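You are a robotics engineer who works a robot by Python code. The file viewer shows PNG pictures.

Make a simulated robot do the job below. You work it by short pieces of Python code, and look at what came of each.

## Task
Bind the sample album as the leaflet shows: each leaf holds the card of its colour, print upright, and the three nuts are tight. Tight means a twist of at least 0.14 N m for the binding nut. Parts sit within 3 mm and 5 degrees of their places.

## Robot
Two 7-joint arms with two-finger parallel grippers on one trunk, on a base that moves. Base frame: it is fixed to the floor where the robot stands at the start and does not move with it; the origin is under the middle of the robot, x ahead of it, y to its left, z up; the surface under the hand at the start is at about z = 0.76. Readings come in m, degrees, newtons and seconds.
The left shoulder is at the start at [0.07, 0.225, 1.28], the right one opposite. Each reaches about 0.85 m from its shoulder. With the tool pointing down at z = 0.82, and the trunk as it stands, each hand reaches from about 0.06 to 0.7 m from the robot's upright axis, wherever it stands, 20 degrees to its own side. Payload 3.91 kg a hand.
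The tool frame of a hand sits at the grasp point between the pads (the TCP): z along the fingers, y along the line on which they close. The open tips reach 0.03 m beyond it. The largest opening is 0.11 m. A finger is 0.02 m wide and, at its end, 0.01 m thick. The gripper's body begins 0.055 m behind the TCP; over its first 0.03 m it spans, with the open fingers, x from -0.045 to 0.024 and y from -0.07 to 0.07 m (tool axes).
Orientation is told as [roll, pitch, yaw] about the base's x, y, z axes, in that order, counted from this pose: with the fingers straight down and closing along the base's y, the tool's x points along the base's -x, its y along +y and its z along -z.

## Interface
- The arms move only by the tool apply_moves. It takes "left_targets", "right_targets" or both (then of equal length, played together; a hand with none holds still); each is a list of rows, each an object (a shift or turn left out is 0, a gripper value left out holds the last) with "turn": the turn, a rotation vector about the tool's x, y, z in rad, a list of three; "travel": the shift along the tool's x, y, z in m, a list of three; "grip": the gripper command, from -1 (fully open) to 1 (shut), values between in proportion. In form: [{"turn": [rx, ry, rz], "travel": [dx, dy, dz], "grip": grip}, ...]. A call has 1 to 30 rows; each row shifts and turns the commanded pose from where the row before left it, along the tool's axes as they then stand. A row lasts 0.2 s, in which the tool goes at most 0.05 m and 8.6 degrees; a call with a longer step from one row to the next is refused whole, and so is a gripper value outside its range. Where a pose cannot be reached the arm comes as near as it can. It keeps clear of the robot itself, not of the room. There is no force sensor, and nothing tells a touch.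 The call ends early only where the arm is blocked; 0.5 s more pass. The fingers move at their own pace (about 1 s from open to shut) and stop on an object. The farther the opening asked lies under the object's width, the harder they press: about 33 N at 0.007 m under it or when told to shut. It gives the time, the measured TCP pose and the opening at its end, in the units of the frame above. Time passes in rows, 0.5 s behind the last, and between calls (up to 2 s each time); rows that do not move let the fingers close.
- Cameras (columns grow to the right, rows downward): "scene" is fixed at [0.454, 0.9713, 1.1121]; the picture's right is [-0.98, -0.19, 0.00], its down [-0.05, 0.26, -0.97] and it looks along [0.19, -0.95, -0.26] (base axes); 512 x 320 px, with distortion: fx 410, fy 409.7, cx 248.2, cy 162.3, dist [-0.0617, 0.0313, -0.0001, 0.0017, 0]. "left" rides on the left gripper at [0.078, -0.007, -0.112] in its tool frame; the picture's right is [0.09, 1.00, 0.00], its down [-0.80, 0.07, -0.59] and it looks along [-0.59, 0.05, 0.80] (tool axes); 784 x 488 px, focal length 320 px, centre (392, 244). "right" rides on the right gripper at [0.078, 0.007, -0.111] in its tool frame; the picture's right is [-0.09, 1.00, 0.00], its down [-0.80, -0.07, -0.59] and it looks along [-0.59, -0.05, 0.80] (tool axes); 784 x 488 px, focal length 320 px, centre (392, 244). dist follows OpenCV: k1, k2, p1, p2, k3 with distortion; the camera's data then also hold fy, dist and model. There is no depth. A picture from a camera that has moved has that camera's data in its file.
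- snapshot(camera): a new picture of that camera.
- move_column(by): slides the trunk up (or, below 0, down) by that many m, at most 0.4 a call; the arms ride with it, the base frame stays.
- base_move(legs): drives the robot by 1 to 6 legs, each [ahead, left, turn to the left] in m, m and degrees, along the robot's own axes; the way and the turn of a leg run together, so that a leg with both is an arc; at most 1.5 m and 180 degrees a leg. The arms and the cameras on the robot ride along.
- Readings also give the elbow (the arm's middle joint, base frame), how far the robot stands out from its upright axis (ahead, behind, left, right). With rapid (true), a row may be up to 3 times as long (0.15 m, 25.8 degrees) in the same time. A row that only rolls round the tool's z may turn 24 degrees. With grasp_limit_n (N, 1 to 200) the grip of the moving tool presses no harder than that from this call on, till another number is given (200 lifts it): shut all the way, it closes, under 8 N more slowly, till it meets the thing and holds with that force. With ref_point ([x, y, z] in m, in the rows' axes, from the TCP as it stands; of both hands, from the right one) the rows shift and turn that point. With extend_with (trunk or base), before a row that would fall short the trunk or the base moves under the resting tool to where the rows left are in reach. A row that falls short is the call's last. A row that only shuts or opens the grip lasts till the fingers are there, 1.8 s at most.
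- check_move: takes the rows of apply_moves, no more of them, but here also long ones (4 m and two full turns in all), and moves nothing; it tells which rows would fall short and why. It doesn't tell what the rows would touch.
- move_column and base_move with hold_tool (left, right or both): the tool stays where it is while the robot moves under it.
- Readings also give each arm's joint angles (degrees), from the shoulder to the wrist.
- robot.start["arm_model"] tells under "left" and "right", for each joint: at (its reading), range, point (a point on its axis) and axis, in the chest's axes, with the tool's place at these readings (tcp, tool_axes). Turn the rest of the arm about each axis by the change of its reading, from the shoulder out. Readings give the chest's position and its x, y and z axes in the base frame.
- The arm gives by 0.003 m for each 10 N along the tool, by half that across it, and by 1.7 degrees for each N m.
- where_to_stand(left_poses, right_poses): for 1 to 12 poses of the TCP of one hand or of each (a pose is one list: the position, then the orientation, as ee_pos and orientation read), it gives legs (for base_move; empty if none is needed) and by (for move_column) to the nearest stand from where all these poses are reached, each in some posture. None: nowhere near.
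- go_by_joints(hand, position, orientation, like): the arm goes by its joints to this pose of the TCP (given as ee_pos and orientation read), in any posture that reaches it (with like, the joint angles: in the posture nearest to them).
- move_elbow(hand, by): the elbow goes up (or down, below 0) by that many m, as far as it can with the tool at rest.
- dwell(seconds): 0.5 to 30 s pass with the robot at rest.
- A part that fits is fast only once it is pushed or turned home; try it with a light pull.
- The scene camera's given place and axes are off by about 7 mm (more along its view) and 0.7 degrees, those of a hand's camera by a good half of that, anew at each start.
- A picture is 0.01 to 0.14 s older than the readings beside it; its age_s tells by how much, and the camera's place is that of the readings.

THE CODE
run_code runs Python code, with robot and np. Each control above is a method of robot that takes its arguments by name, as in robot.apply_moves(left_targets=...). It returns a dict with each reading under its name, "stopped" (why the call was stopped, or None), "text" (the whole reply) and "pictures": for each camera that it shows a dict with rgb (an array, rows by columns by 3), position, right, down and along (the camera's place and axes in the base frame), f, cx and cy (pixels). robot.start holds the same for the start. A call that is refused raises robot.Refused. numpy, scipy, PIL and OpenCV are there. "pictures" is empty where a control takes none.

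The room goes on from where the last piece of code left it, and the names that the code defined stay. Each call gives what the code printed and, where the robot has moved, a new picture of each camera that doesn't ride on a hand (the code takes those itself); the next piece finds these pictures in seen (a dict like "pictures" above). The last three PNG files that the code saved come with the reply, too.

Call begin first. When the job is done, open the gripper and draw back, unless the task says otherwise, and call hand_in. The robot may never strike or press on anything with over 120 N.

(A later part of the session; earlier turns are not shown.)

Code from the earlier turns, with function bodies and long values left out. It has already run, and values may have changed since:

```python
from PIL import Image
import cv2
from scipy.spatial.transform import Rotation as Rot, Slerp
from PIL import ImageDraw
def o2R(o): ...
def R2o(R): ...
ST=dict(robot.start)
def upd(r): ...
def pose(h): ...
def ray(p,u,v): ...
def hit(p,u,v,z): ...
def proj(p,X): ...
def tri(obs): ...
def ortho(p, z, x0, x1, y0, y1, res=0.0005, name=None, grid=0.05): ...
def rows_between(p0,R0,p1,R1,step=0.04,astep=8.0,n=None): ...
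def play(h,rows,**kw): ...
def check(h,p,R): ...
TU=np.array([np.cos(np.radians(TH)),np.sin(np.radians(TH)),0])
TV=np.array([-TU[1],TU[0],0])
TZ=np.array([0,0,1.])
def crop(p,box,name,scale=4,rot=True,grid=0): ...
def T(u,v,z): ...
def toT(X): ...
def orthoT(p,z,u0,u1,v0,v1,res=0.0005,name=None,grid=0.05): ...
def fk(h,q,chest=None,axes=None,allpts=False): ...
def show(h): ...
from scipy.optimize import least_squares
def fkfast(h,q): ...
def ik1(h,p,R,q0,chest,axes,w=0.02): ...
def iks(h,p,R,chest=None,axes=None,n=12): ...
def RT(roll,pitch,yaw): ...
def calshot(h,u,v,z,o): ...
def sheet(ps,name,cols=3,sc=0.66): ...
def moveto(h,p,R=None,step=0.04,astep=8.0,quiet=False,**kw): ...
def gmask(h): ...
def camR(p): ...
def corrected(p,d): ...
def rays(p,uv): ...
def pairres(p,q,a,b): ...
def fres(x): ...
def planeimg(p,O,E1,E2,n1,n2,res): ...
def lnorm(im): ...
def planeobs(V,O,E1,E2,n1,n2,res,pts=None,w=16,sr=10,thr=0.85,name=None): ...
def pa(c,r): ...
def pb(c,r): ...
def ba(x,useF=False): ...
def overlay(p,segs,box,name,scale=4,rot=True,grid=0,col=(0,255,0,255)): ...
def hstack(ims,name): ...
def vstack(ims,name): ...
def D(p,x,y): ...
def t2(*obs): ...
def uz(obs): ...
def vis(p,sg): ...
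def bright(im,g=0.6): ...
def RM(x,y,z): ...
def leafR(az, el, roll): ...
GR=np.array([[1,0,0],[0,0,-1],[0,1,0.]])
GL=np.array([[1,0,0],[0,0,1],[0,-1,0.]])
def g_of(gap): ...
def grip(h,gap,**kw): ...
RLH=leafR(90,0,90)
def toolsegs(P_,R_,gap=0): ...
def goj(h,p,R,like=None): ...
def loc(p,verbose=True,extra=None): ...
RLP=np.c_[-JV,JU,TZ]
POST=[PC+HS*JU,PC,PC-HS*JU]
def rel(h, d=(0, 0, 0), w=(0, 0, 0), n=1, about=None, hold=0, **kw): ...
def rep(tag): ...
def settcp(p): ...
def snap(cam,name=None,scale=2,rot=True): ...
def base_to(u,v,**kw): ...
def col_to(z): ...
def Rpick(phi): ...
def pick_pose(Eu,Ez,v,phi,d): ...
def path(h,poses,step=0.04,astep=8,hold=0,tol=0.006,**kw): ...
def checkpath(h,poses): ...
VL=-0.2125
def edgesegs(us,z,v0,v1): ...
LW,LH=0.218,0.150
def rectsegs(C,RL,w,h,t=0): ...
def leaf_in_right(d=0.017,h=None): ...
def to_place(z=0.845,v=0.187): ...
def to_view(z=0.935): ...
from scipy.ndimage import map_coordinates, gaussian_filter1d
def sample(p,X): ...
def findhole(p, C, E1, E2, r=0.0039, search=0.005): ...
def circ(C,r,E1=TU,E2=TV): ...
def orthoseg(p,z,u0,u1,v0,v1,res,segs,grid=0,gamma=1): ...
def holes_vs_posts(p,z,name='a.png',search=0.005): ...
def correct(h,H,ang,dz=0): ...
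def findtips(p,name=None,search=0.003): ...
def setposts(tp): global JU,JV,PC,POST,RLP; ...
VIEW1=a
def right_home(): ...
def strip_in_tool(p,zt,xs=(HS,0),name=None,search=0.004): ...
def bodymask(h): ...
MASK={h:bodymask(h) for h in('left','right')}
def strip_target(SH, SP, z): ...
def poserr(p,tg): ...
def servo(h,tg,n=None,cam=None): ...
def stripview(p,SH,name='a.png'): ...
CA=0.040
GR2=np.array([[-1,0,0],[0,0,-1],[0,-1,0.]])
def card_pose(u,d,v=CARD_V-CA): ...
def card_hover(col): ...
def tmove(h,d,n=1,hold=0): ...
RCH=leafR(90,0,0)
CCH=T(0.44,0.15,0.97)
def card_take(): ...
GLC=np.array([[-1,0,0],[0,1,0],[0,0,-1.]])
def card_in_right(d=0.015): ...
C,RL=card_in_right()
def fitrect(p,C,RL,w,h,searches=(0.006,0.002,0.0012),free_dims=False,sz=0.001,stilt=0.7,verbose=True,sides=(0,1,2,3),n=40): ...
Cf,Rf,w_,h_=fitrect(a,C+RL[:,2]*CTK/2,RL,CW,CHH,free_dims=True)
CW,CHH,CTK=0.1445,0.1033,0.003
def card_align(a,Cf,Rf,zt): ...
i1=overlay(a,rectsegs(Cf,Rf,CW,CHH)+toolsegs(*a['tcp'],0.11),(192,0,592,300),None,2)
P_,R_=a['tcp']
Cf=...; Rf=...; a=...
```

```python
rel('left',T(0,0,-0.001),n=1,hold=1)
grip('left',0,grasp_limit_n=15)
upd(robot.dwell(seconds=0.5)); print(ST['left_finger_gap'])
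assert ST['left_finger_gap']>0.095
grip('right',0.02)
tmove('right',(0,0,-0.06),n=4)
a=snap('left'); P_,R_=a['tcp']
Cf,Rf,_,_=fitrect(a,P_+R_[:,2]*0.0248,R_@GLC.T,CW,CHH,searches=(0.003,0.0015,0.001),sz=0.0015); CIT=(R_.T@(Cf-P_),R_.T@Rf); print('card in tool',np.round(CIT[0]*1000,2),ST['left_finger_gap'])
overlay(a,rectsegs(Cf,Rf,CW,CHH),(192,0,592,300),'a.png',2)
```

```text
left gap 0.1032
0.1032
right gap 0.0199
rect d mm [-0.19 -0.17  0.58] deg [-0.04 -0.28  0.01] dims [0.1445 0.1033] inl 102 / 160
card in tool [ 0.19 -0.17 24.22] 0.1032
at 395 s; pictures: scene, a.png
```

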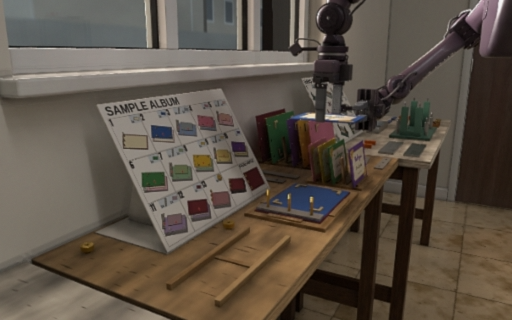

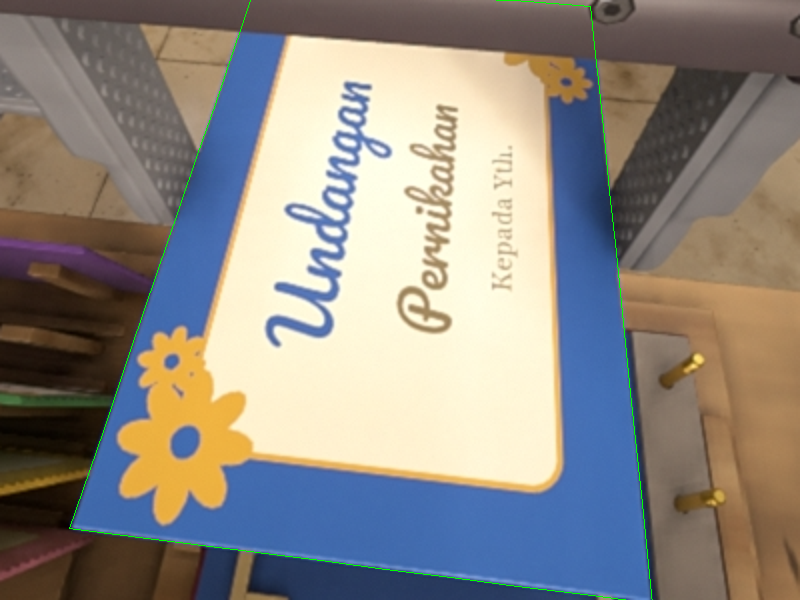

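```python
def bracket_edges(hl,hh,wd=0.006,ln=0.0185):
    P_=[];N_=[];K=[]
    for k,(sa,sb) in enumerate([(-1,1),(-1,-1),(1,1),(1,-1)]):
        for t in np.linspace(0.002,ln-0.002,6):
            P_+= [(sa*(hl-t),sb*hh),(sa*hl,sb*(hh-t))]; N_+=[(0,-sb),(-sa,0)]; K+=[k,k]
        for t in np.linspace(-wd+0.002,ln-0.002,8):
            P_+= [(sa*(hl-t),sb*(hh+wd)),(sa*(hl+wd),sb*(hh-t))]; N_+=[(0,sb),(sa,0)]; K+=[k,k]
    return np.array(P_),np.array(N_,float),np.array(K)
def fitpocket(p,C,RL,hl,hh,which=(0,1,2,3),free=False,outer_only=False,searches=(0.002,0.001)):
    x=np.zeros(5)
    def model(x): return C+RL[:,:2]@x[:2],RL@Rot.from_rotvec([0,0,x[2]]).as_matrix(),hl+x[3],hh+x[4]
    for sr in searches:
        Cc,Rc,a_,b_=model(x); ab,nn,K=bracket_edges(a_,b_); m=np.isin(K,which)
        if outer_only: m&=(np.sign(ab)*nn).sum(1)>0
        X=Cc+ab@Rc[:,:2].T; N=nn@Rc[:,:2].T; ts=np.arange(-sr-0.001,sr+0.001,0.0001)
        pr=np.sqrt(sample(p,X[:,None]+ts[None,:,None]*N[:,None])); gr=gaussian_filter1d(pr,3,axis=1,order=1); g=np.linalg.norm(gr,axis=-1); g[:,:8]=0;g[:,-8:]=0
        k=g.argmax(1); Xe=X+ts[k][:,None]*N; m&=(k>8)&(k<len(ts)-9)&(g.max(1)>0.04)
        def f(x):
            Cc,Rc,a_,b_=model(x); ab2=bracket_edges(a_,b_)[0]; r=((((Xe-Cc)@Rc[:,:2])-ab2)*nn).sum(1)[m]/0.0003
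            return np.r_[r/np.sqrt(1+r*r/4),x[3:]/(0.003 if free else 1e-6),x[2]/0.02]
        s=least_squares(f,x,x_scale=0.001); x=s.x
    Cc,Rc,a_,b_=model(x); print('pocket',np.round(toT(Cc),4),'yaw',round(np.degrees(np.arctan2(Rc[:,1]@TV,Rc[:,1]@TU)),2),'half',round(a_,4),round(b_,4),'inl',int((abs(s.fun[:m.sum()])<1.5).sum()))
    return Cc,Rc,a_,b_
BH=0.0034; ZL=0.7742
PK,RK,HLk,HHk=fitpocket(VIEW1,T(0.4725,0.1705,ZL+BH),RLP,0.073,0.0527,free=True)
def pocketsegs(C,R_,hl=None,hh=None):
    hl=hl or HLk;hh=hh or HHk;out=[]
    for sa in(-1,1):
        for sb in(-1,1):
            out.append([C+R_@np.array([sa*a_,sb*b_,0]) for a_,b_ in[(hl,hh),(hl-.0185,hh),(hl-.0185,hh+.006),(hl+.006,hh+.006),(hl+.006,hh-.0185),(hl,hh-.0185),(hl,hh)]])
    return out
def card_target(zface):
    R_=RK@CIT[1].T; return np.r_[PK[:2],zface]-R_@CIT[0],R_
path('right',[(T(0.40,-0.08,1.05),RCH@GR2)])
path('left',[(T(0.46,0.17,0.98),RT(0,0,-135)),card_target(0.90)],step=0.03,astep=6)
path('left',[card_target(0.805)],step=0.02,hold=3)
a=settcp(loc(snap('left')))
overlay(a,pocketsegs(PK,RK),(92,0,692,300),'a.png',2.5 and 2)
poserr(a,card_target(0.805))
```

```text
pocket [0.4724 0.1704 0.7776] yaw -0.12 half 0.0734 0.0532 inl 105
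right T [ 0.3993 -0.078   1.0498] [-89.6, 0.0, 161.6] gap 0.0199 q [50.3, 82.7, -85.3, 104.5, -2.8, 68.1, -37.9] stop None
left T [0.4723 0.1687 0.9244] [-0.3, 0.0, -108.5] gap 0.1032 q [93.4, 13.2, -113.9, 88.0, -66.9, 4.0, 75.0] stop None
left T [0.4729 0.1706 0.8282] [0.3, 0.4, -108.6] gap 0.1032 q [84.2, 8.6, -120.8, 78.0, -57.9, 0.1, 71.1] stop None
loc n 9 res 0.105 d [ 0.04 -1.62 -0.35] [ 0.01  0.   -0.05]
pose err mm [-0.86  0.37  1.63] deg [-0.13  0.25  0.09]
at 402 s; pictures: scene, a.png
```

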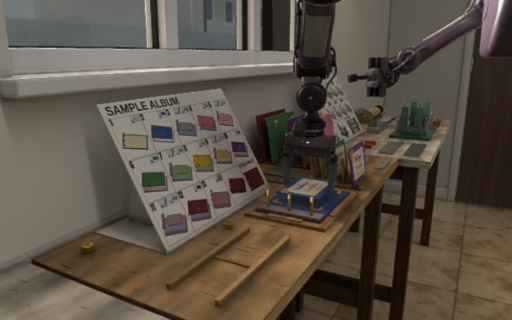

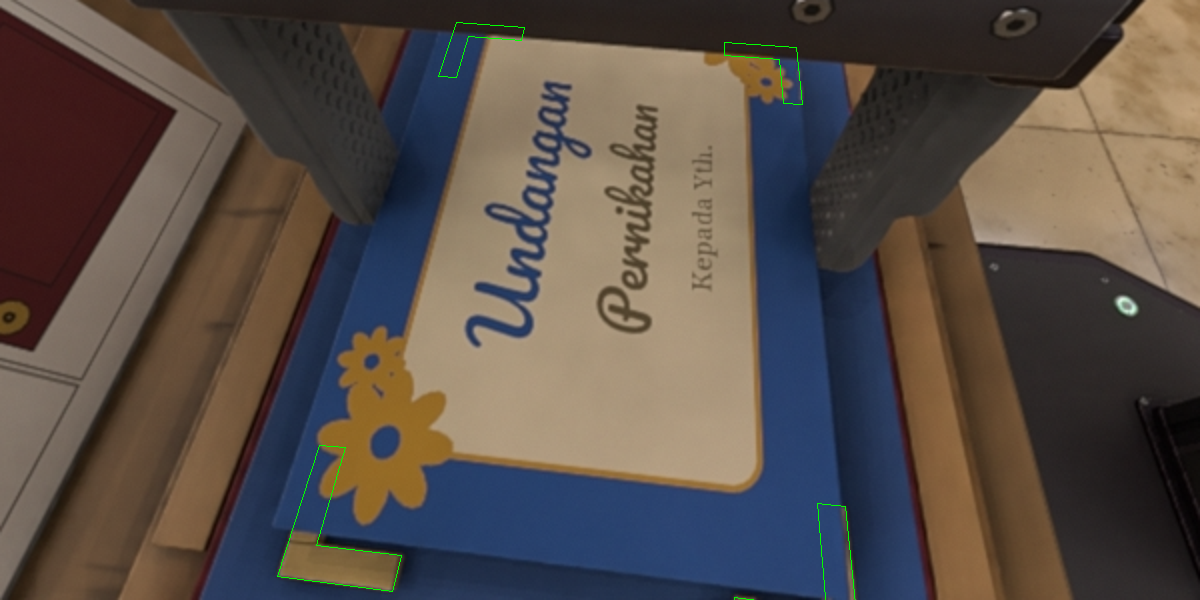

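```python
def card_refine(zface,zmove=None):
    global PK2
    a=snap('left'); P_,R_=a['tcp']
    Cc,Rc,_,_=fitpocket(a,PK,RK,HLk,HHk,which=(0,1),outer_only=True,searches=(0.0025,0.001))
    Rt=Rc@CIT[1].T; tg=(np.r_[Cc[:2],zface]-Rt@CIT[0],Rt); d,w=poserr(a,tg)
    Cn=P_+R_@CIT[0]
    im=overlay(a,pocketsegs(Cc,Rc)+rectsegs(Cn,R_@CIT[1],CW,CHH),(192,0,592,200),None,3)
    return d,w,im
d,w=poserr(a,card_target(0.786)); rel('left',d,w,n=4,hold=3)
d,w,im=card_refine(0.786); im.save('a.png')
```

```text
pose err mm [ -0.86   0.37 -17.37] deg [-0.13  0.25  0.09]
pocket [0.4735 0.1725 0.7776] yaw -0.39 half 0.0734 0.0532 inl 23
pose err mm [-0.48  0.93 -0.28] deg [-0.12  0.36 -0.18]
at 404 s; pictures: scene, a.png
```

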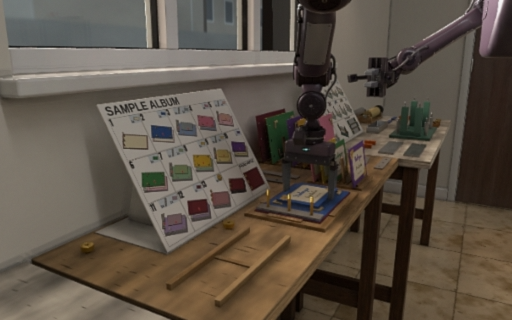

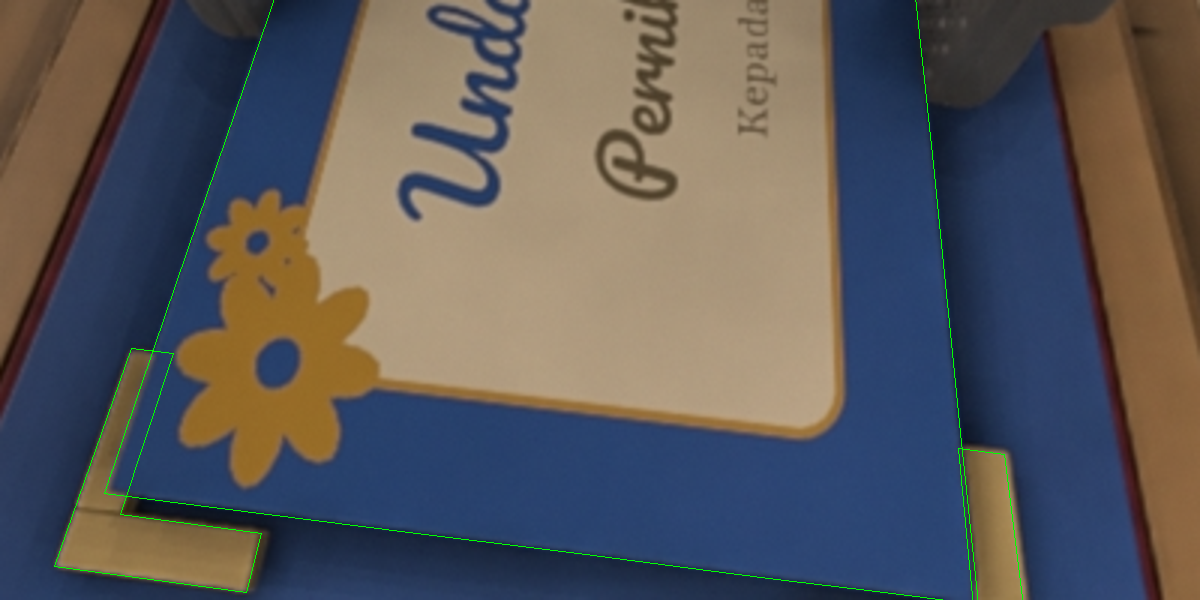

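```python
rel('left',T(-0.0004,0.0008,-0.0056),T(0,np.radians(0.3),0),n=3,hold=3)
d,w,im=card_refine(0.7803); im.save('a.png'); show('left')
```

```text
pocket [0.473  0.1723 0.7776] yaw -0.36 half 0.0734 0.0532 inl 19
pose err mm [-0.46 -0.31 -1.31] deg [ 0.3   0.01 -0.67]
left T [0.4742 0.1723 0.8058] [0.0, 0.0, -108.0] gap 0.1032 q [81.4, 7.9, -121.6, 74.8, -56.0, -0.3, 69.8] stop None
at 405 s; pictures: scene, a.png
```

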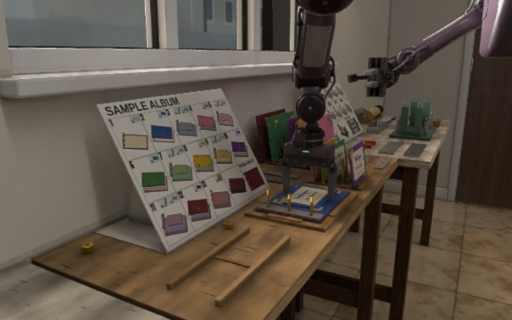

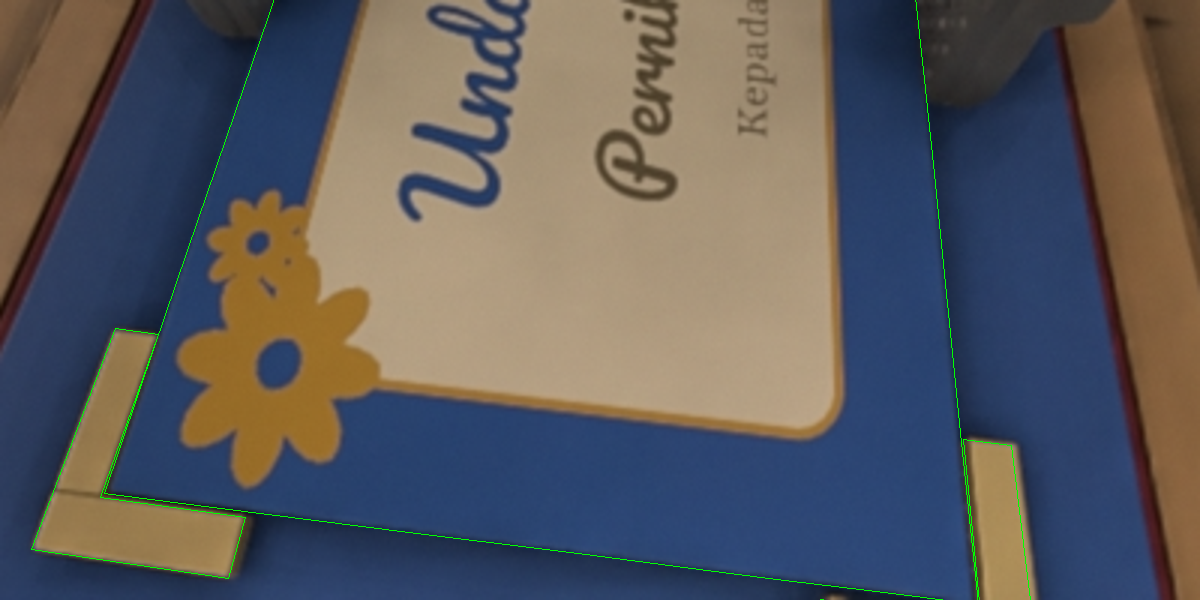

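```python
P_,R_=pose('left')
rel('left',T(0,-0.0002,-0.0012),TZ*np.radians(-0.35),n=2,about=P_+TV*0.072,hold=3); show('left')
grip('left',0.11)
rel('left',T(0,0,0.02),n=3); rel('left',T(0.003,0.04,0.10),n=4,hold=3)
a=settcp(loc(snap('left')))
orthoT(a,0.7774,0.38,0.57,0.06,0.32,0.0002,'a.png',0.02)
```

```text
left T [0.4724 0.1725 0.8063] [0.0, 0.2, -108.4] gap 0.1032 q [81.3, 7.7, -121.8, 74.7, -56.0, -0.3, 69.5] stop None
left gap 0.1099
loc n 53 res 0.053 d [ 0.27 -1.82 -0.43] [ 0.01  0.01 -0.06]
at 409 s; pictures: scene, a.png
```

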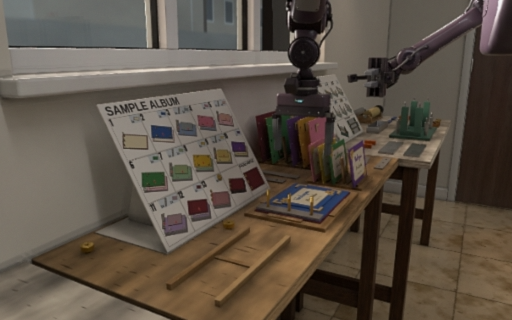

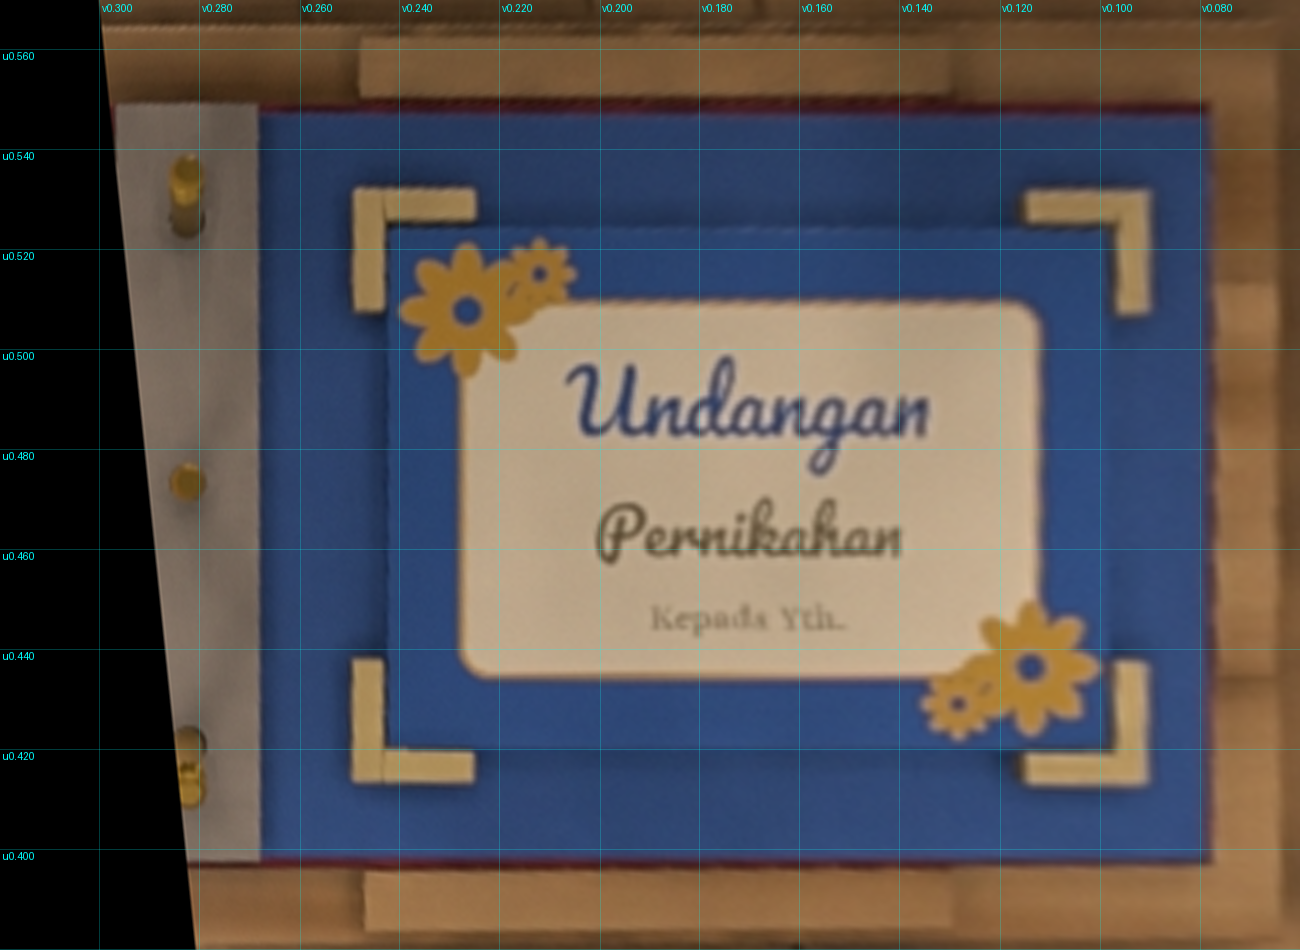

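```python
LEAF_U=dict(pink=0.5852,yellow=0.6210,purple=0.6568,blue=0.6926,green=0.7290,cover=0.7655)
def left_prehand():
    path('left',[(T(0.44,0.25,1.06),RT(0,0,-90),0.03),(T(0.43,0.27,1.08),RLH@GL)],astep=7)
    q=ST['left_joint angles']
    if q[1]>88 or q[0]<0: goj('left',T(0.43,0.27,1.08),RLH@GL,like=[35,62,-50,109,-25,52,50])
def leaf_stand():
    col_to(1.28); base_to(0.08,-0.03)
left_prehand()
path('right',[(T(0.44,-0.09,1.07),RT(0,0,135),0.016),(T(0.44,-0.09,1.07),RT(0,0,90))])
leaf_stand()
def leaf_hover(col,phi):
    U=LEAF_U[col]
    path('right',[pick_pose(min(U,0.62),0.97,VL,phi,0),pick_pose(U,0.916,VL,phi,-0.012)],hold=1)
    a=snap('right'); overlay(a,edgesegs([U],0.916,-0.30,-0.1035)+toolsegs(*a['tcp'],ST['right_finger_gap']),(192,0,592,300),'a.png',3); return a
a=leaf_hover('pink',-10.3)
```

```text
left T [0.4312 0.2698 1.08  ] [-53.5, -89.7, -55.2] gap 0.0377 q [71.6, 73.3, -104.9, 108.0, 7.2, 55.8, 63.2] stop None
right T [ 0.44   -0.0914  1.0689] [0.2, 0.0, 71.8] gap 0.0157 q [123.9, 49.6, -123.2, 114.7, -75.4, 16.7, 60.7] stop None
base [ 0.083 -0.029] -18.5 None
right T [ 0.5917 -0.2098  0.958 ] [10.4, 0.1, 71.8] gap 0.0157 q [103.4, 25.4, -126.1, 82.0, -67.6, 24.3, 54.5] stop None
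at 422 s; pictures: scene, a.png
```

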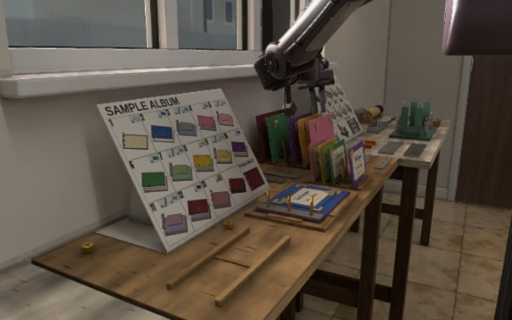

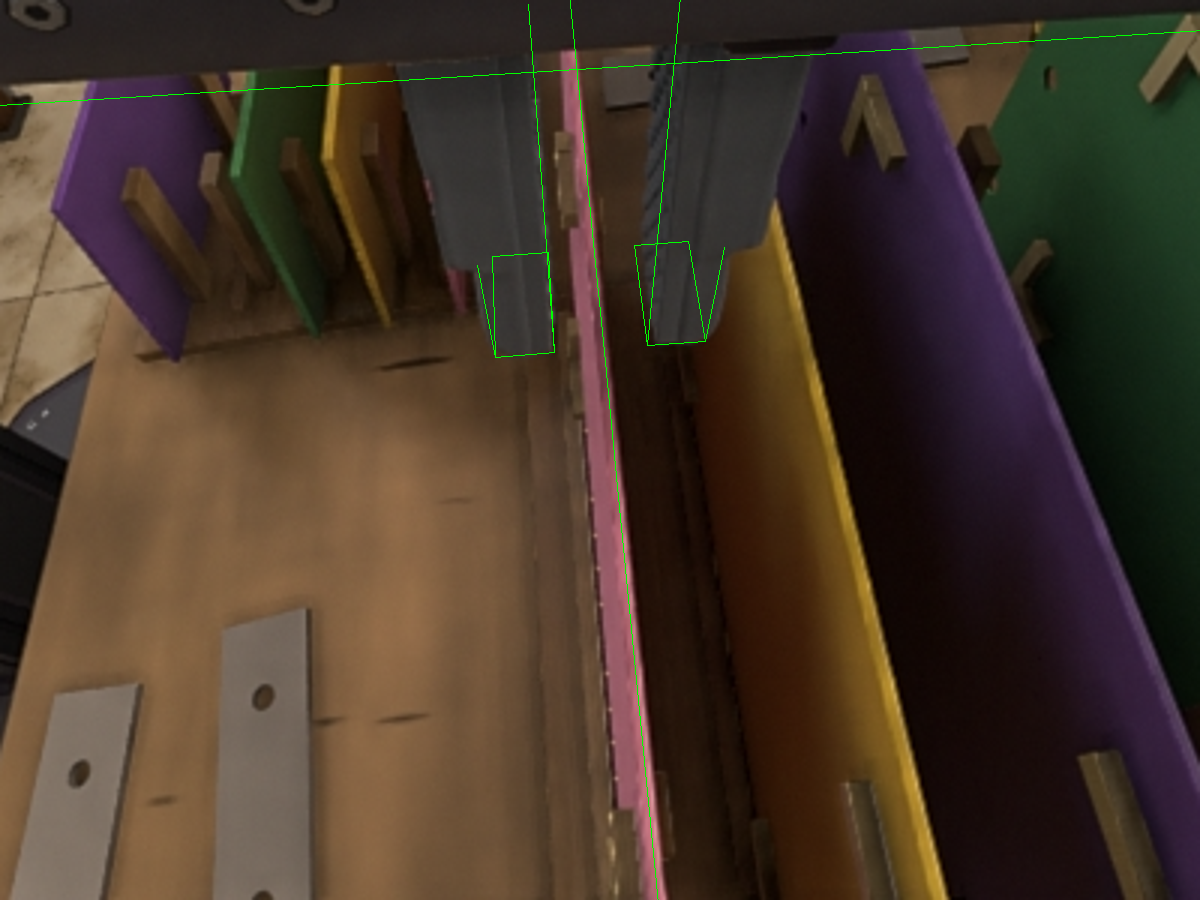

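```python
def leaf_to_handover():
    path('right',[(T(0.52,-0.2,1.11),RT(0,0,90)),(T(0.50,-0.16,1.09),RLH@GR)],step=0.03,astep=6)
    base_to(0.0,0.14); col_to(1.22)
    moveto('right',T(0.42,0.035,1.03),RLH@GR,step=0.02)
    C,RL=leaf_in_right()
    path('left',[(C-RL[:,1]*(LH/2+0.05),RL@GL,0.03),(C-RL[:,1]*(LH/2+0.03-0.018),RL@GL)],step=0.012,hold=2)
    b=snap('left');a=snap('right'); C,RL=leaf_in_right()
    hstack([overlay(b,vis(b,rectsegs(C,RL,LW,LH))+toolsegs(*b['tcp'],0.03),(292,0,492,300),None,3),overlay(a,vis(a,rectsegs(C,RL,LW,LH)),(292,0,492,300),None,3)],'a.png')
    return b
U=LEAF_U['pink']
path('right',[pick_pose(U-0.001,0.916,VL,-10,0.002),pick_pose(U-0.004,0.9165,VL,-8.7,0.017)],step=0.006,hold=1)
grip('right',0); assert ST['right_finger_gap']>0.0006
path('right',[pick_pose(U+0.002,0.965,VL,-7,0.017),pick_pose(U-0.005,1.088,VL,0,0.017)],step=0.015)
b=leaf_to_handover()
```

```text
right T [ 0.5842 -0.2144  0.9281] [8.8, -0.1, 71.8] gap 0.0157 q [100.4, 27.0, -126.2, 83.8, -64.3, 19.6, 55.6] stop None
right gap 0.0007
right T [ 0.579  -0.2128  1.103 ] [0.1, 0.0, 71.5] gap 0.0007 q [124.5, 34.3, -122.6, 100.1, -73.5, 25.4, 61.4] stop None
right T [ 0.4999 -0.1605  1.0882] [-93.9, -89.7, 165.6] gap 0.0007 q [80.3, 73.8, -115.1, 110.4, 11.5, 54.6, 65.1] stop None
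base [-0.001  0.142] -18.3 None
right T [0.4202 0.0368 1.0292] [155.4, -89.8, -83.6] gap 0.0007 q [78.4, 71.8, -111.3, 112.4, 10.4, 50.5, 66.0] stop None
left T [0.4193 0.2129 1.0299] [-34.4, -89.9, -74.0] gap 0.0297 q [71.2, 69.5, -102.3, 113.6, 5.9, 46.0, 63.9] stop None
at 437 s; pictures: scene, a.png
```

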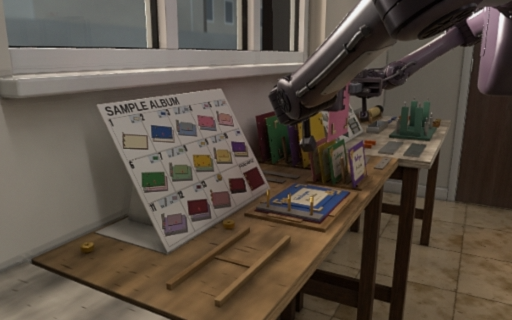

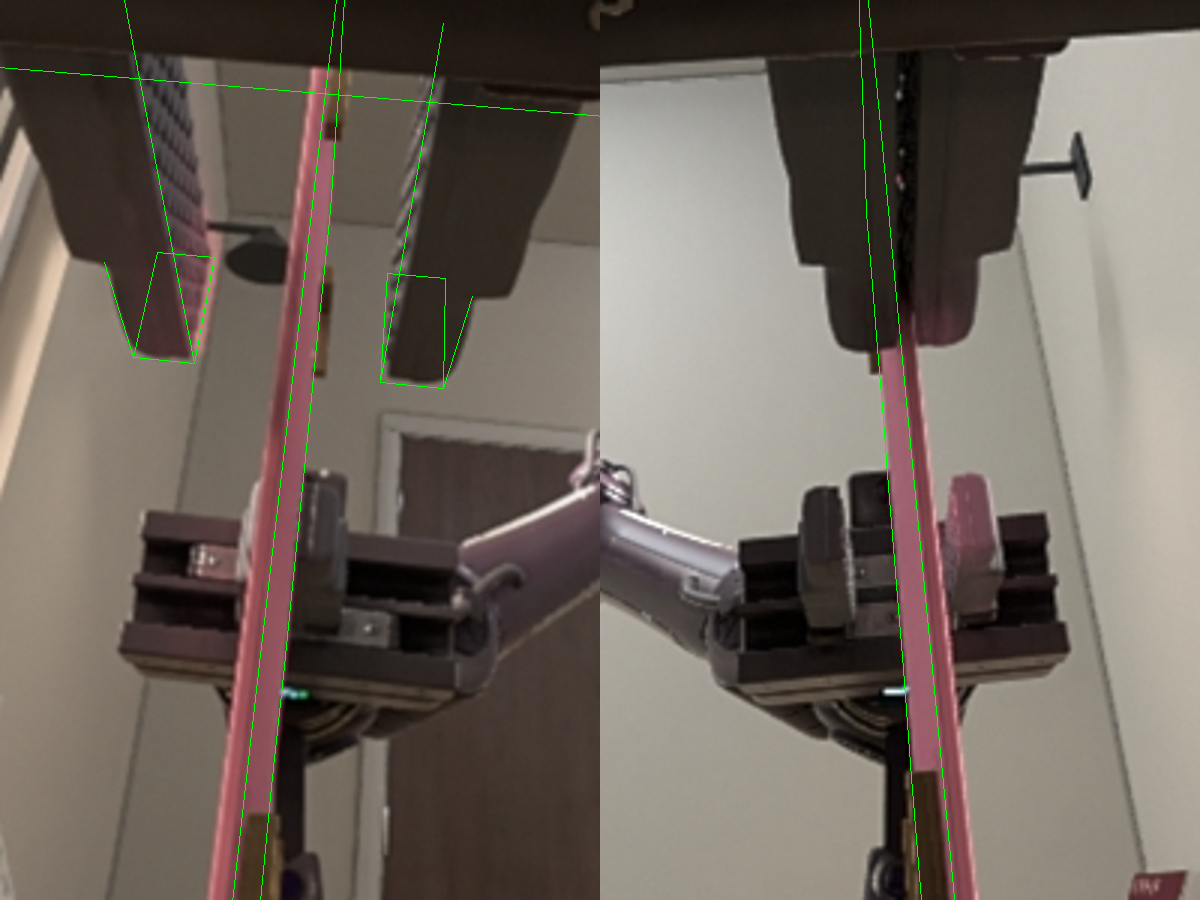

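```python
def leaf_swap():
    grip('left',0,grasp_limit_n=200); assert 0.0003<ST['left_finger_gap']<0.004
    grip('right',0.03)
    tmove('right',(0,0,-0.09),n=4)
    z=ST['left_elbow'][2]
    if z>1.11: upd(robot.move_elbow(hand='left',by=float(1.10-z))); show('left')
def to_place(z=0.845,v=0.187):
    path('left',[(T(0.40,0.21,1.01),RLP@GL)],step=0.03,astep=6,tol=0.01) if False else None
    for tg in[(T(0.40,0.21,1.01),RLP@GL),(T(0.386,v,0.90),RLP@GL)]:
        try: path('left',[tg],step=0.03,astep=6)
        except RuntimeError:
            P_,R_=pose('left'); assert np.linalg.norm(P_-tg[0])<0.012 and np.linalg.norm(Rot.from_matrix(R_.T@tg[1]).as_rotvec())<0.1
    path('left',[(T(0.386,v,z),RLP@GL)],step=0.02)
leaf_swap(); to_place(); to_view(0.945)
a=settcp(loc(snap('right','a.png',1.5)))
H,ang=holes_vs_posts(a,0.845,'b.png')
b=snap('left'); crop(b,(330,0,620,300),'c.png',3)
```

```text
left gap 0.0012
right gap 0.0302
left T [0.4193 0.2124 1.0295] [-37.3, -89.6, -71.1] gap 0.0012 q [28.4, 64.2, -47.5, 113.1, -24.7, 44.5, 50.2] stop None
left T [0.4015 0.21   1.0119] [-93.1, -3.2, 68.7] gap 0.0012 q [-3.4, 29.8, -71.0, 131.5, 71.4, -6.4, 77.4] stop None
SHORT left 0.0024 5.5 ["left hand out of reach, approached as far as the arm can: row 21 (row 21: the arm would meet the robot's body; short by 0.001 m and 6.0 degrees)"]
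left T [0.3852 0.1869 0.9004] [-90.2, 0.2, 71.9] gap 0.0012 q [-13.2, 20.1, -65.7, 111.1, 67.6, 5.0, 91.2] stop None
left T [0.3883 0.186  0.8433] [-89.9, -0.3, 71.9] gap 0.0012 q [-13.4, 17.4, -63.5, 99.4, 66.2, 9.1, 98.9] stop None
right T [0.4767 0.2299 0.9432] [0.1, -0.6, -108.1] gap 0.1095 q [114.3, -12.8, -125.4, 76.5, -55.1, 31.8, -88.5] stop None
loc n 58 res 0.057 d [ 0.8  -0.42 -0.65] [ 0.04 -0.01 -0.01]
holes r [np.float64(3.8), np.float64(3.5), np.float64(3.69)] res [0.09, 0.12, 0.08] z from spacing 0.8444 err mm [[2.49, 3.57], [2.59, 3.22], [2.5, 3.19]] ang 0.21
at 460 s; pictures: scene, a.png, b.png, c.png
```

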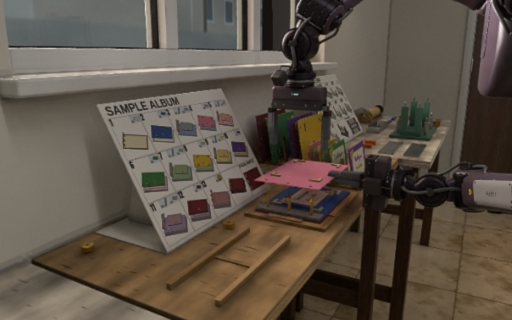

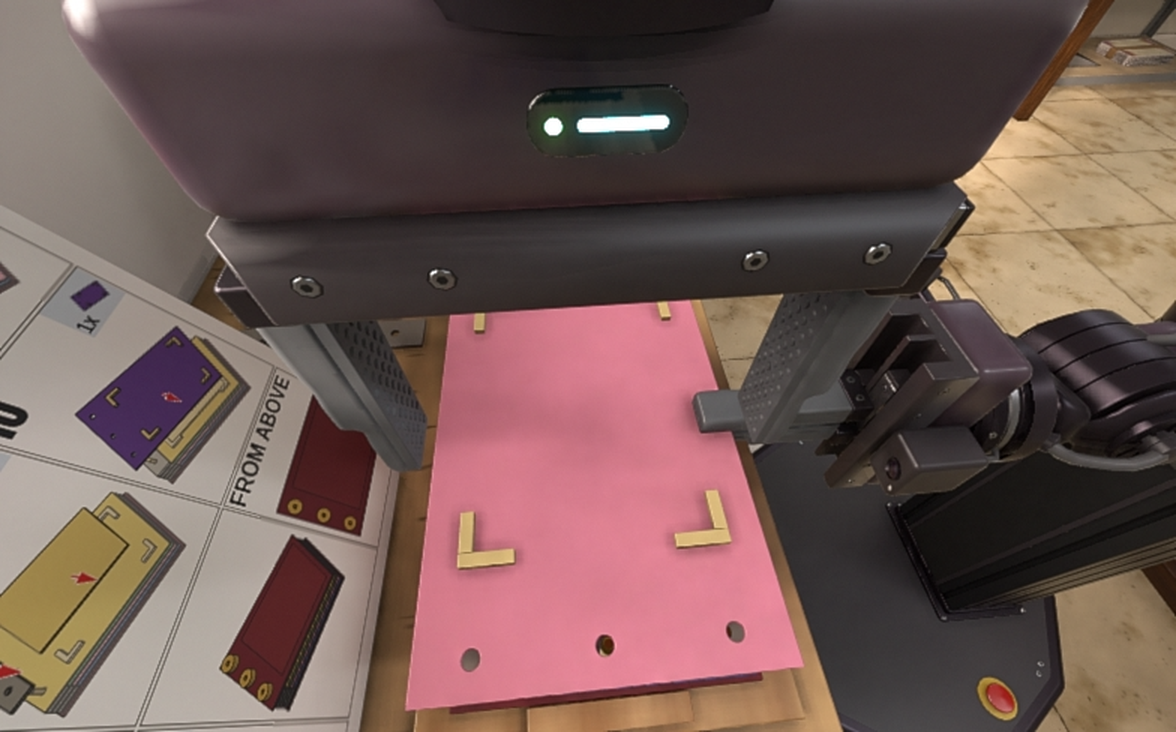

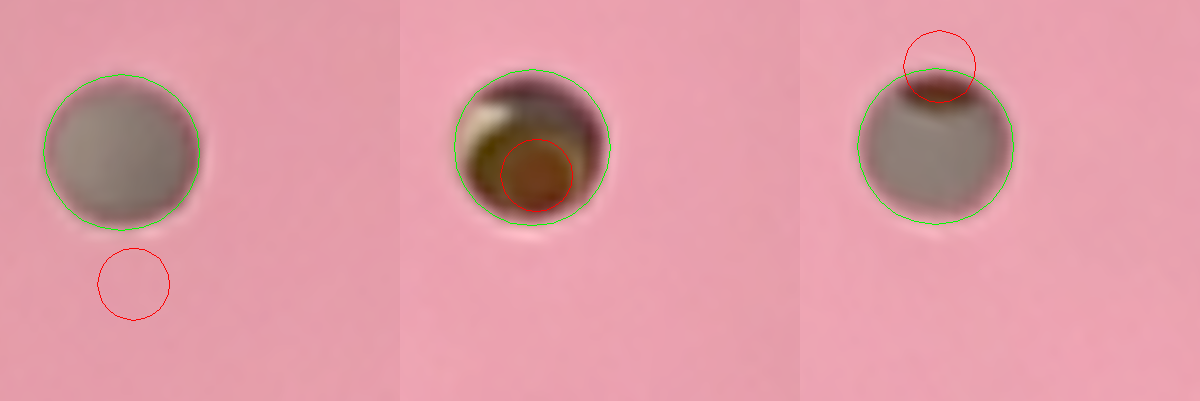

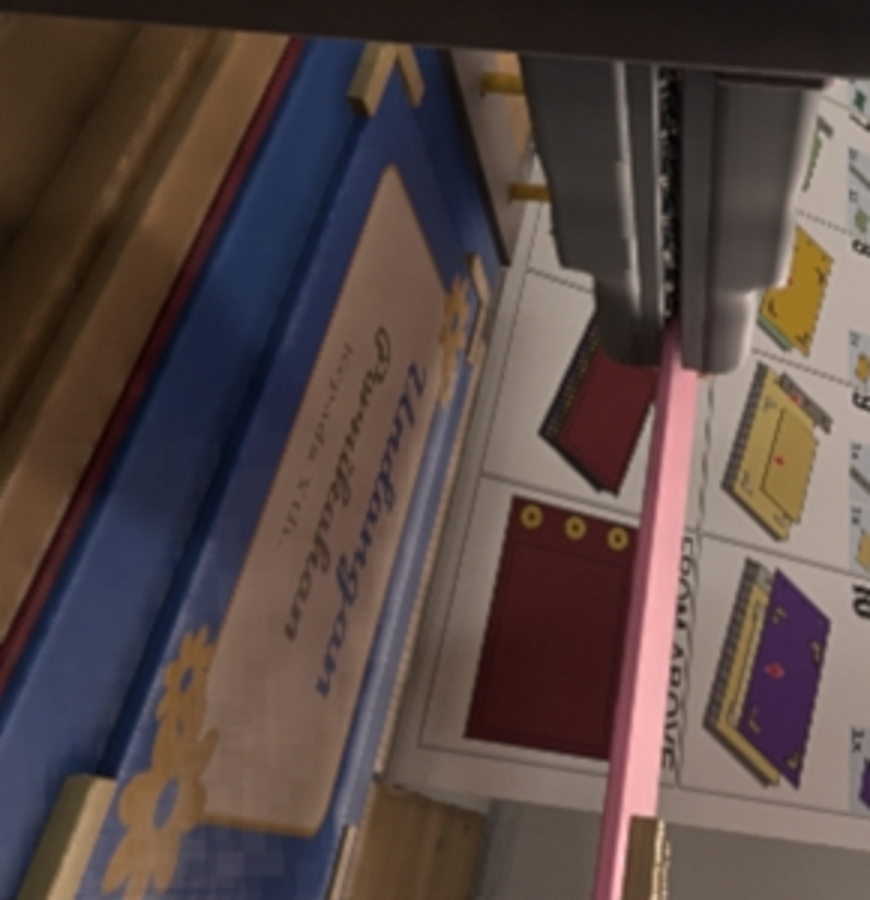

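```python
def thread_leaf(H,ang,tk=0.002):
    zh=0.8245+tk/2
    correct('left',H,ang,zh-H[1,2])
    for it in range(3):
        a=settcp(loc(snap('right'),False)); H,ang=holes_vs_posts(a,zh,None,0.003)
        e=np.abs(toT(H-np.array(POST))[:,:2]).max()
        if e<0.0009: break
        correct('left',H,ang,0)
    assert e<0.0012
    i1=hstack([orthoseg(a,zh,toT(X)[0]-0.008,toT(X)[0]+0.008,0.275,0.291,0.00005,[(circ(X,0.002),(255,0,0,255))],gamma=0.7) for X in POST],None)
    correct('left',H,0,0.8145-zh)
    a=settcp(loc(snap('right'),False)); show('left')
    i2=hstack([orthoseg(a,0.8145,toT(X)[0]-0.008,toT(X)[0]+0.008,0.275,0.291,0.00005,[(circ(X,0.002),(255,0,0,255))],gamma=0.7) for X in POST],None)
    vstack([i1,i2],'a.png')
thread_leaf(H,ang)
```

```text
holes r [np.float64(3.6), np.float64(3.47), np.float64(3.66)] res [0.05, 0.04, 0.08] z from spacing 0.8257 err mm [[0.11, -0.86], [0.11, -0.88], [0.11, -1.2]] ang 0.19
holes r [np.float64(3.57), np.float64(3.42), np.float64(3.68)] res [0.07, 0.07, 0.08] z from spacing 0.8259 err mm [[0.13, -0.94], [0.22, -0.49], [0.13, -0.49]] ang -0.25
holes r [np.float64(3.57), np.float64(3.45), np.float64(3.68)] res [0.06, 0.06, 0.07] z from spacing 0.8259 err mm [[0.1, -0.98], [0.17, -0.58], [0.1, -0.53]] ang -0.25
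left T [0.3847 0.1852 0.8148] [-90.0, -0.4, 71.8] gap 0.0012 q [-13.3, 15.3, -63.1, 92.7, 66.5, 11.9, 102.9] stop None
at 467 s; pictures: scene, a.png
```

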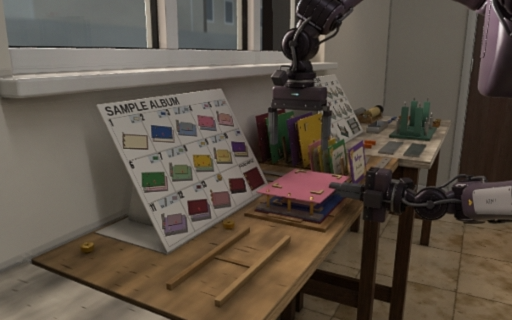

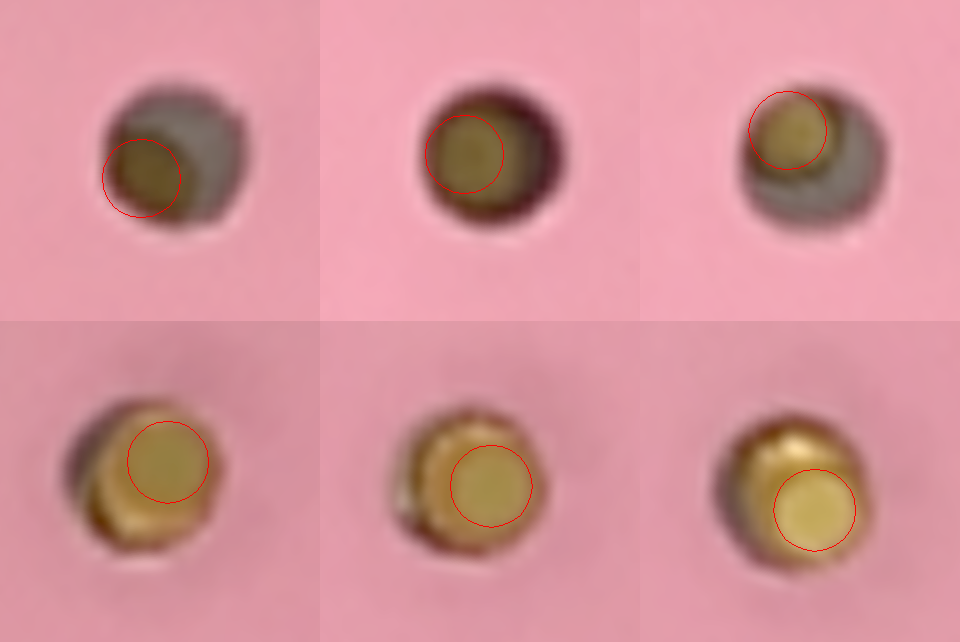

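```python
def release_leaf(dz,zl):
    rel('left',T(0,-0.0003,dz),n=5,hold=1); show('left')
    P_,R_=pose('left')
    ok=checkpath('left',[(P_+T(-0.024,-0.042,0),R_),(P_+T(-0.04,-0.042,0),R_)]); assert ok
    grip('left',0.006)
    rel('left',T(-0.024,-0.042,0),n=12); rel('left',T(-0.016,0,0),n=3,hold=3); show('left')
    a=settcp(loc(snap('right')))
    PK,RK,_,_=fitpocket(a,T(0.4727,0.1704,zl+BH),RLP,HLk,HHk,searches=(0.003,0.0015,0.001))
    orthoT(a,zl,0.38,0.57,0.06,0.32,0.0002,'a.png',0.02)
    b=snap('left'); crop(b,(300,0,560,300),'b.png',3)
    return a,PK,RK
ZL=0.7802
VIEW2,PK,RK=release_leaf(-0.021,ZL)
```

```text
left T [0.384  0.187  0.7939] [-89.9, -0.3, 71.8] gap 0.0012 q [-13.3, 13.5, -62.0, 87.7, 66.0, 13.9, 105.9] stop None
every row is in reach
left gap 0.0062
left T [0.3449 0.1423 0.7935] [-89.8, -0.1, 71.7] gap 0.0061 q [-16.0, 7.5, -66.0, 83.7, 70.1, 18.0, 103.8] stop None
loc n 58 res 0.053 d [ 0.73 -0.41 -0.72] [ 0.04 -0.01 -0.  ]
pocket [0.4728 0.1696 0.7836] yaw 0.13 half 0.0734 0.0532 inl 111
at 473 s; pictures: scene, a.png, b.png
```

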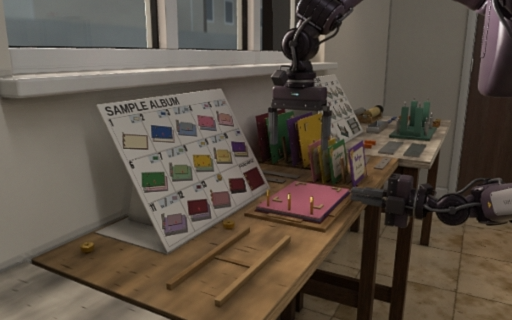

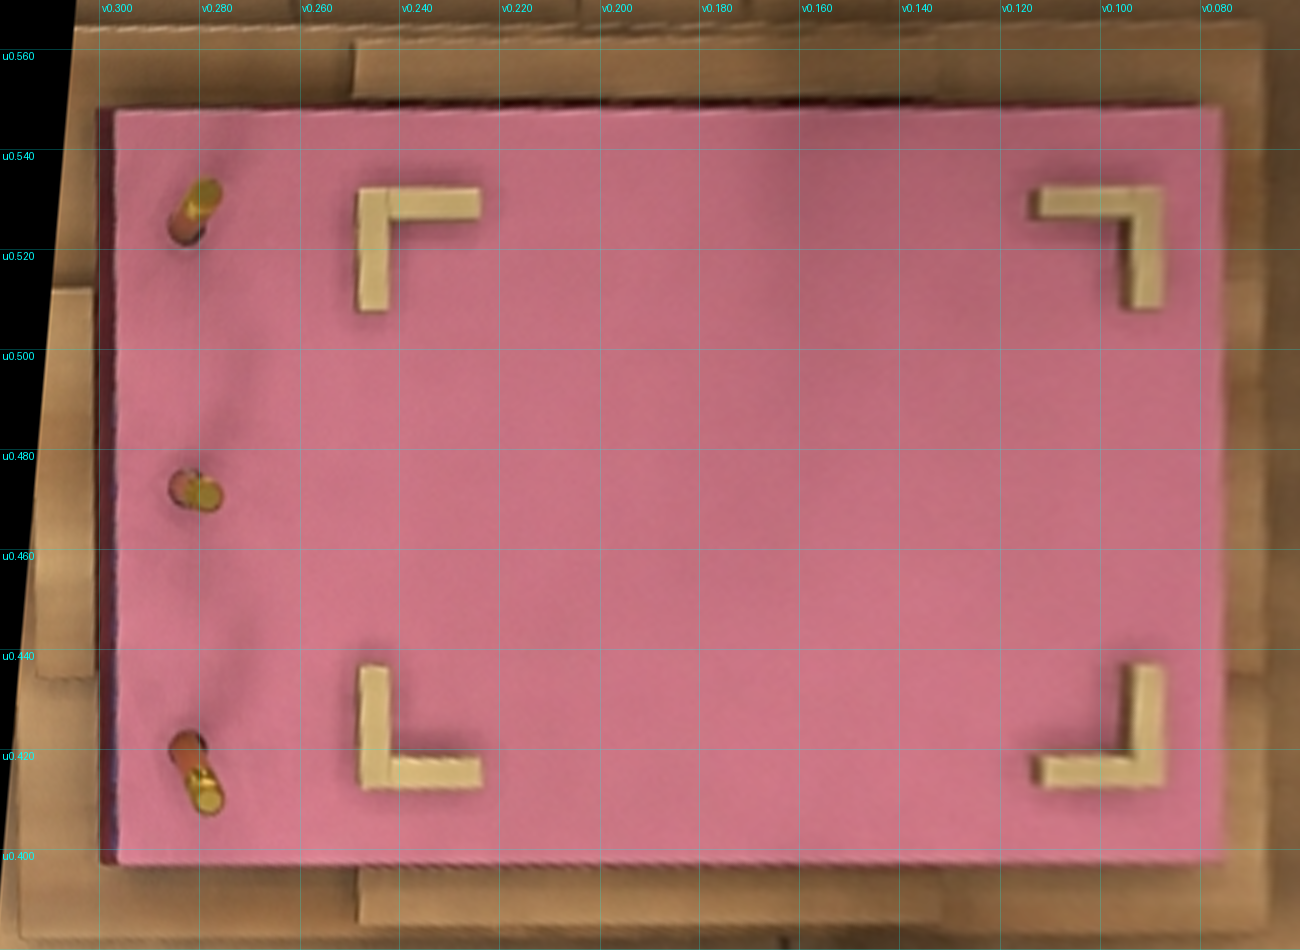

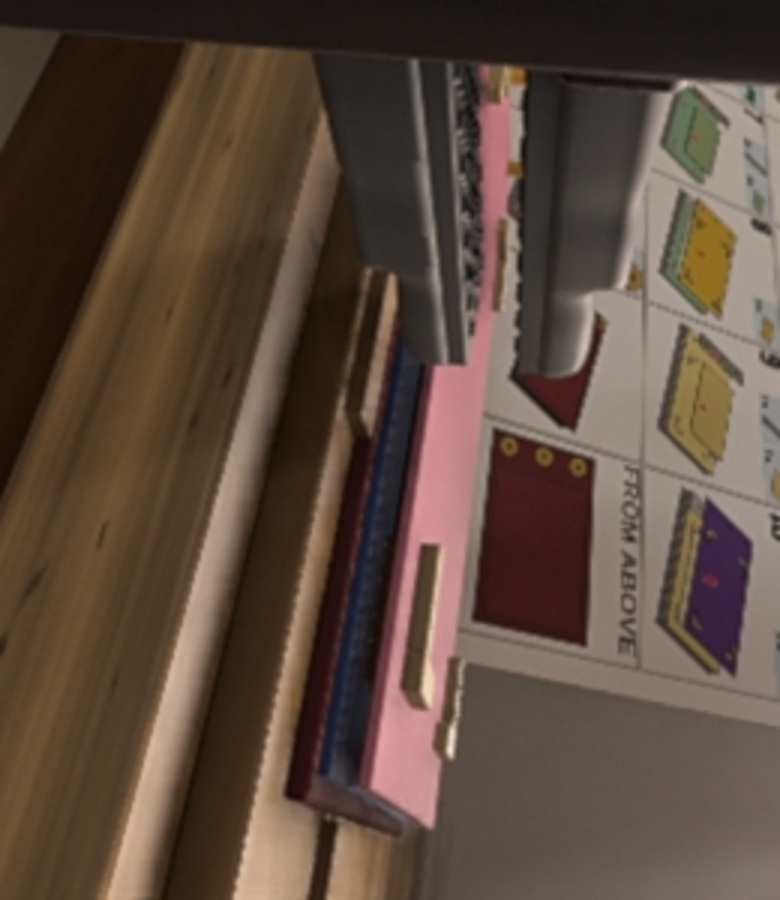

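```python
b=settcp(loc(snap('left')))
def hitu(p,u,v,U):
    d=ray(p,u,v); return p['position']+d*(U-p['position']@TU)/(d@TU)
def sideview(p,U,name,v0=0.06,v1=0.18,z0=0.76,z1=0.815,res=0.0001):
    Z,V_=np.meshgrid(np.arange(z1,z0,-res),np.arange(v1,v0,-res),indexing='ij'); X=U*TU+V_[...,None]*TV+Z[...,None]*TZ
    uv=proj(p,X).astype(np.float32); im=bright(Image.fromarray(cv2.remap(p['rgb'],uv[...,0],uv[...,1],cv2.INTER_CUBIC)),0.6); d=ImageDraw.Draw(im,'RGBA')
    for z in np.arange(z0,z1,0.002):
        r=(z1-z)/res; d.line([(0,r),(60,r)],fill=(0,255,255,200)); d.line([(im.width/2-20,r),(im.width/2+20,r)],fill=(0,255,255,120)); d.text((62,r-5),f'{z:.3f}',fill=(0,255,255,255))
    if name: im.save(name)
    return im
sideview(b,0.3975,'a.png',z1=0.795)
def left_to_vertical():
    path('left',[(T(0.35,0.20,0.84),RLP@GL),(T(0.41,0.24,0.93),RLP@GL)])
    path('left',[(T(0.45,0.25,0.95),RT(0,-45,60)),(T(0.46,0.27,0.97),RT(0,0,-20))],astep=6) if False else None
right_home()
path('left',[(T(0.35,0.20,0.84),RLP@GL),(T(0.42,0.26,0.95),RLP@GL)])
checkpath('left',[(T(0.46,0.28,1.0),RT(0,0,-45))])
```

```text
loc n 71 res 0.083 d [-0.62 -1.69 -0.61] [ 0.06 -0.02 -0.09]
right T [ 0.4191 -0.1009  1.0689] [0.5, -0.3, 72.0] gap 0.1095 q [139.2, 49.5, -127.8, 117.7, -78.1, 27.7, 60.4] stop None
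left T [0.4182 0.2641 0.949 ] [-90.1, 0.0, 72.2] gap 0.0061 q [-12.2, 34.1, -58.4, 124.9, 64.7, -4.9, 93.2] stop None
every row is in reach
at 482 s; pictures: scene, a.png
```

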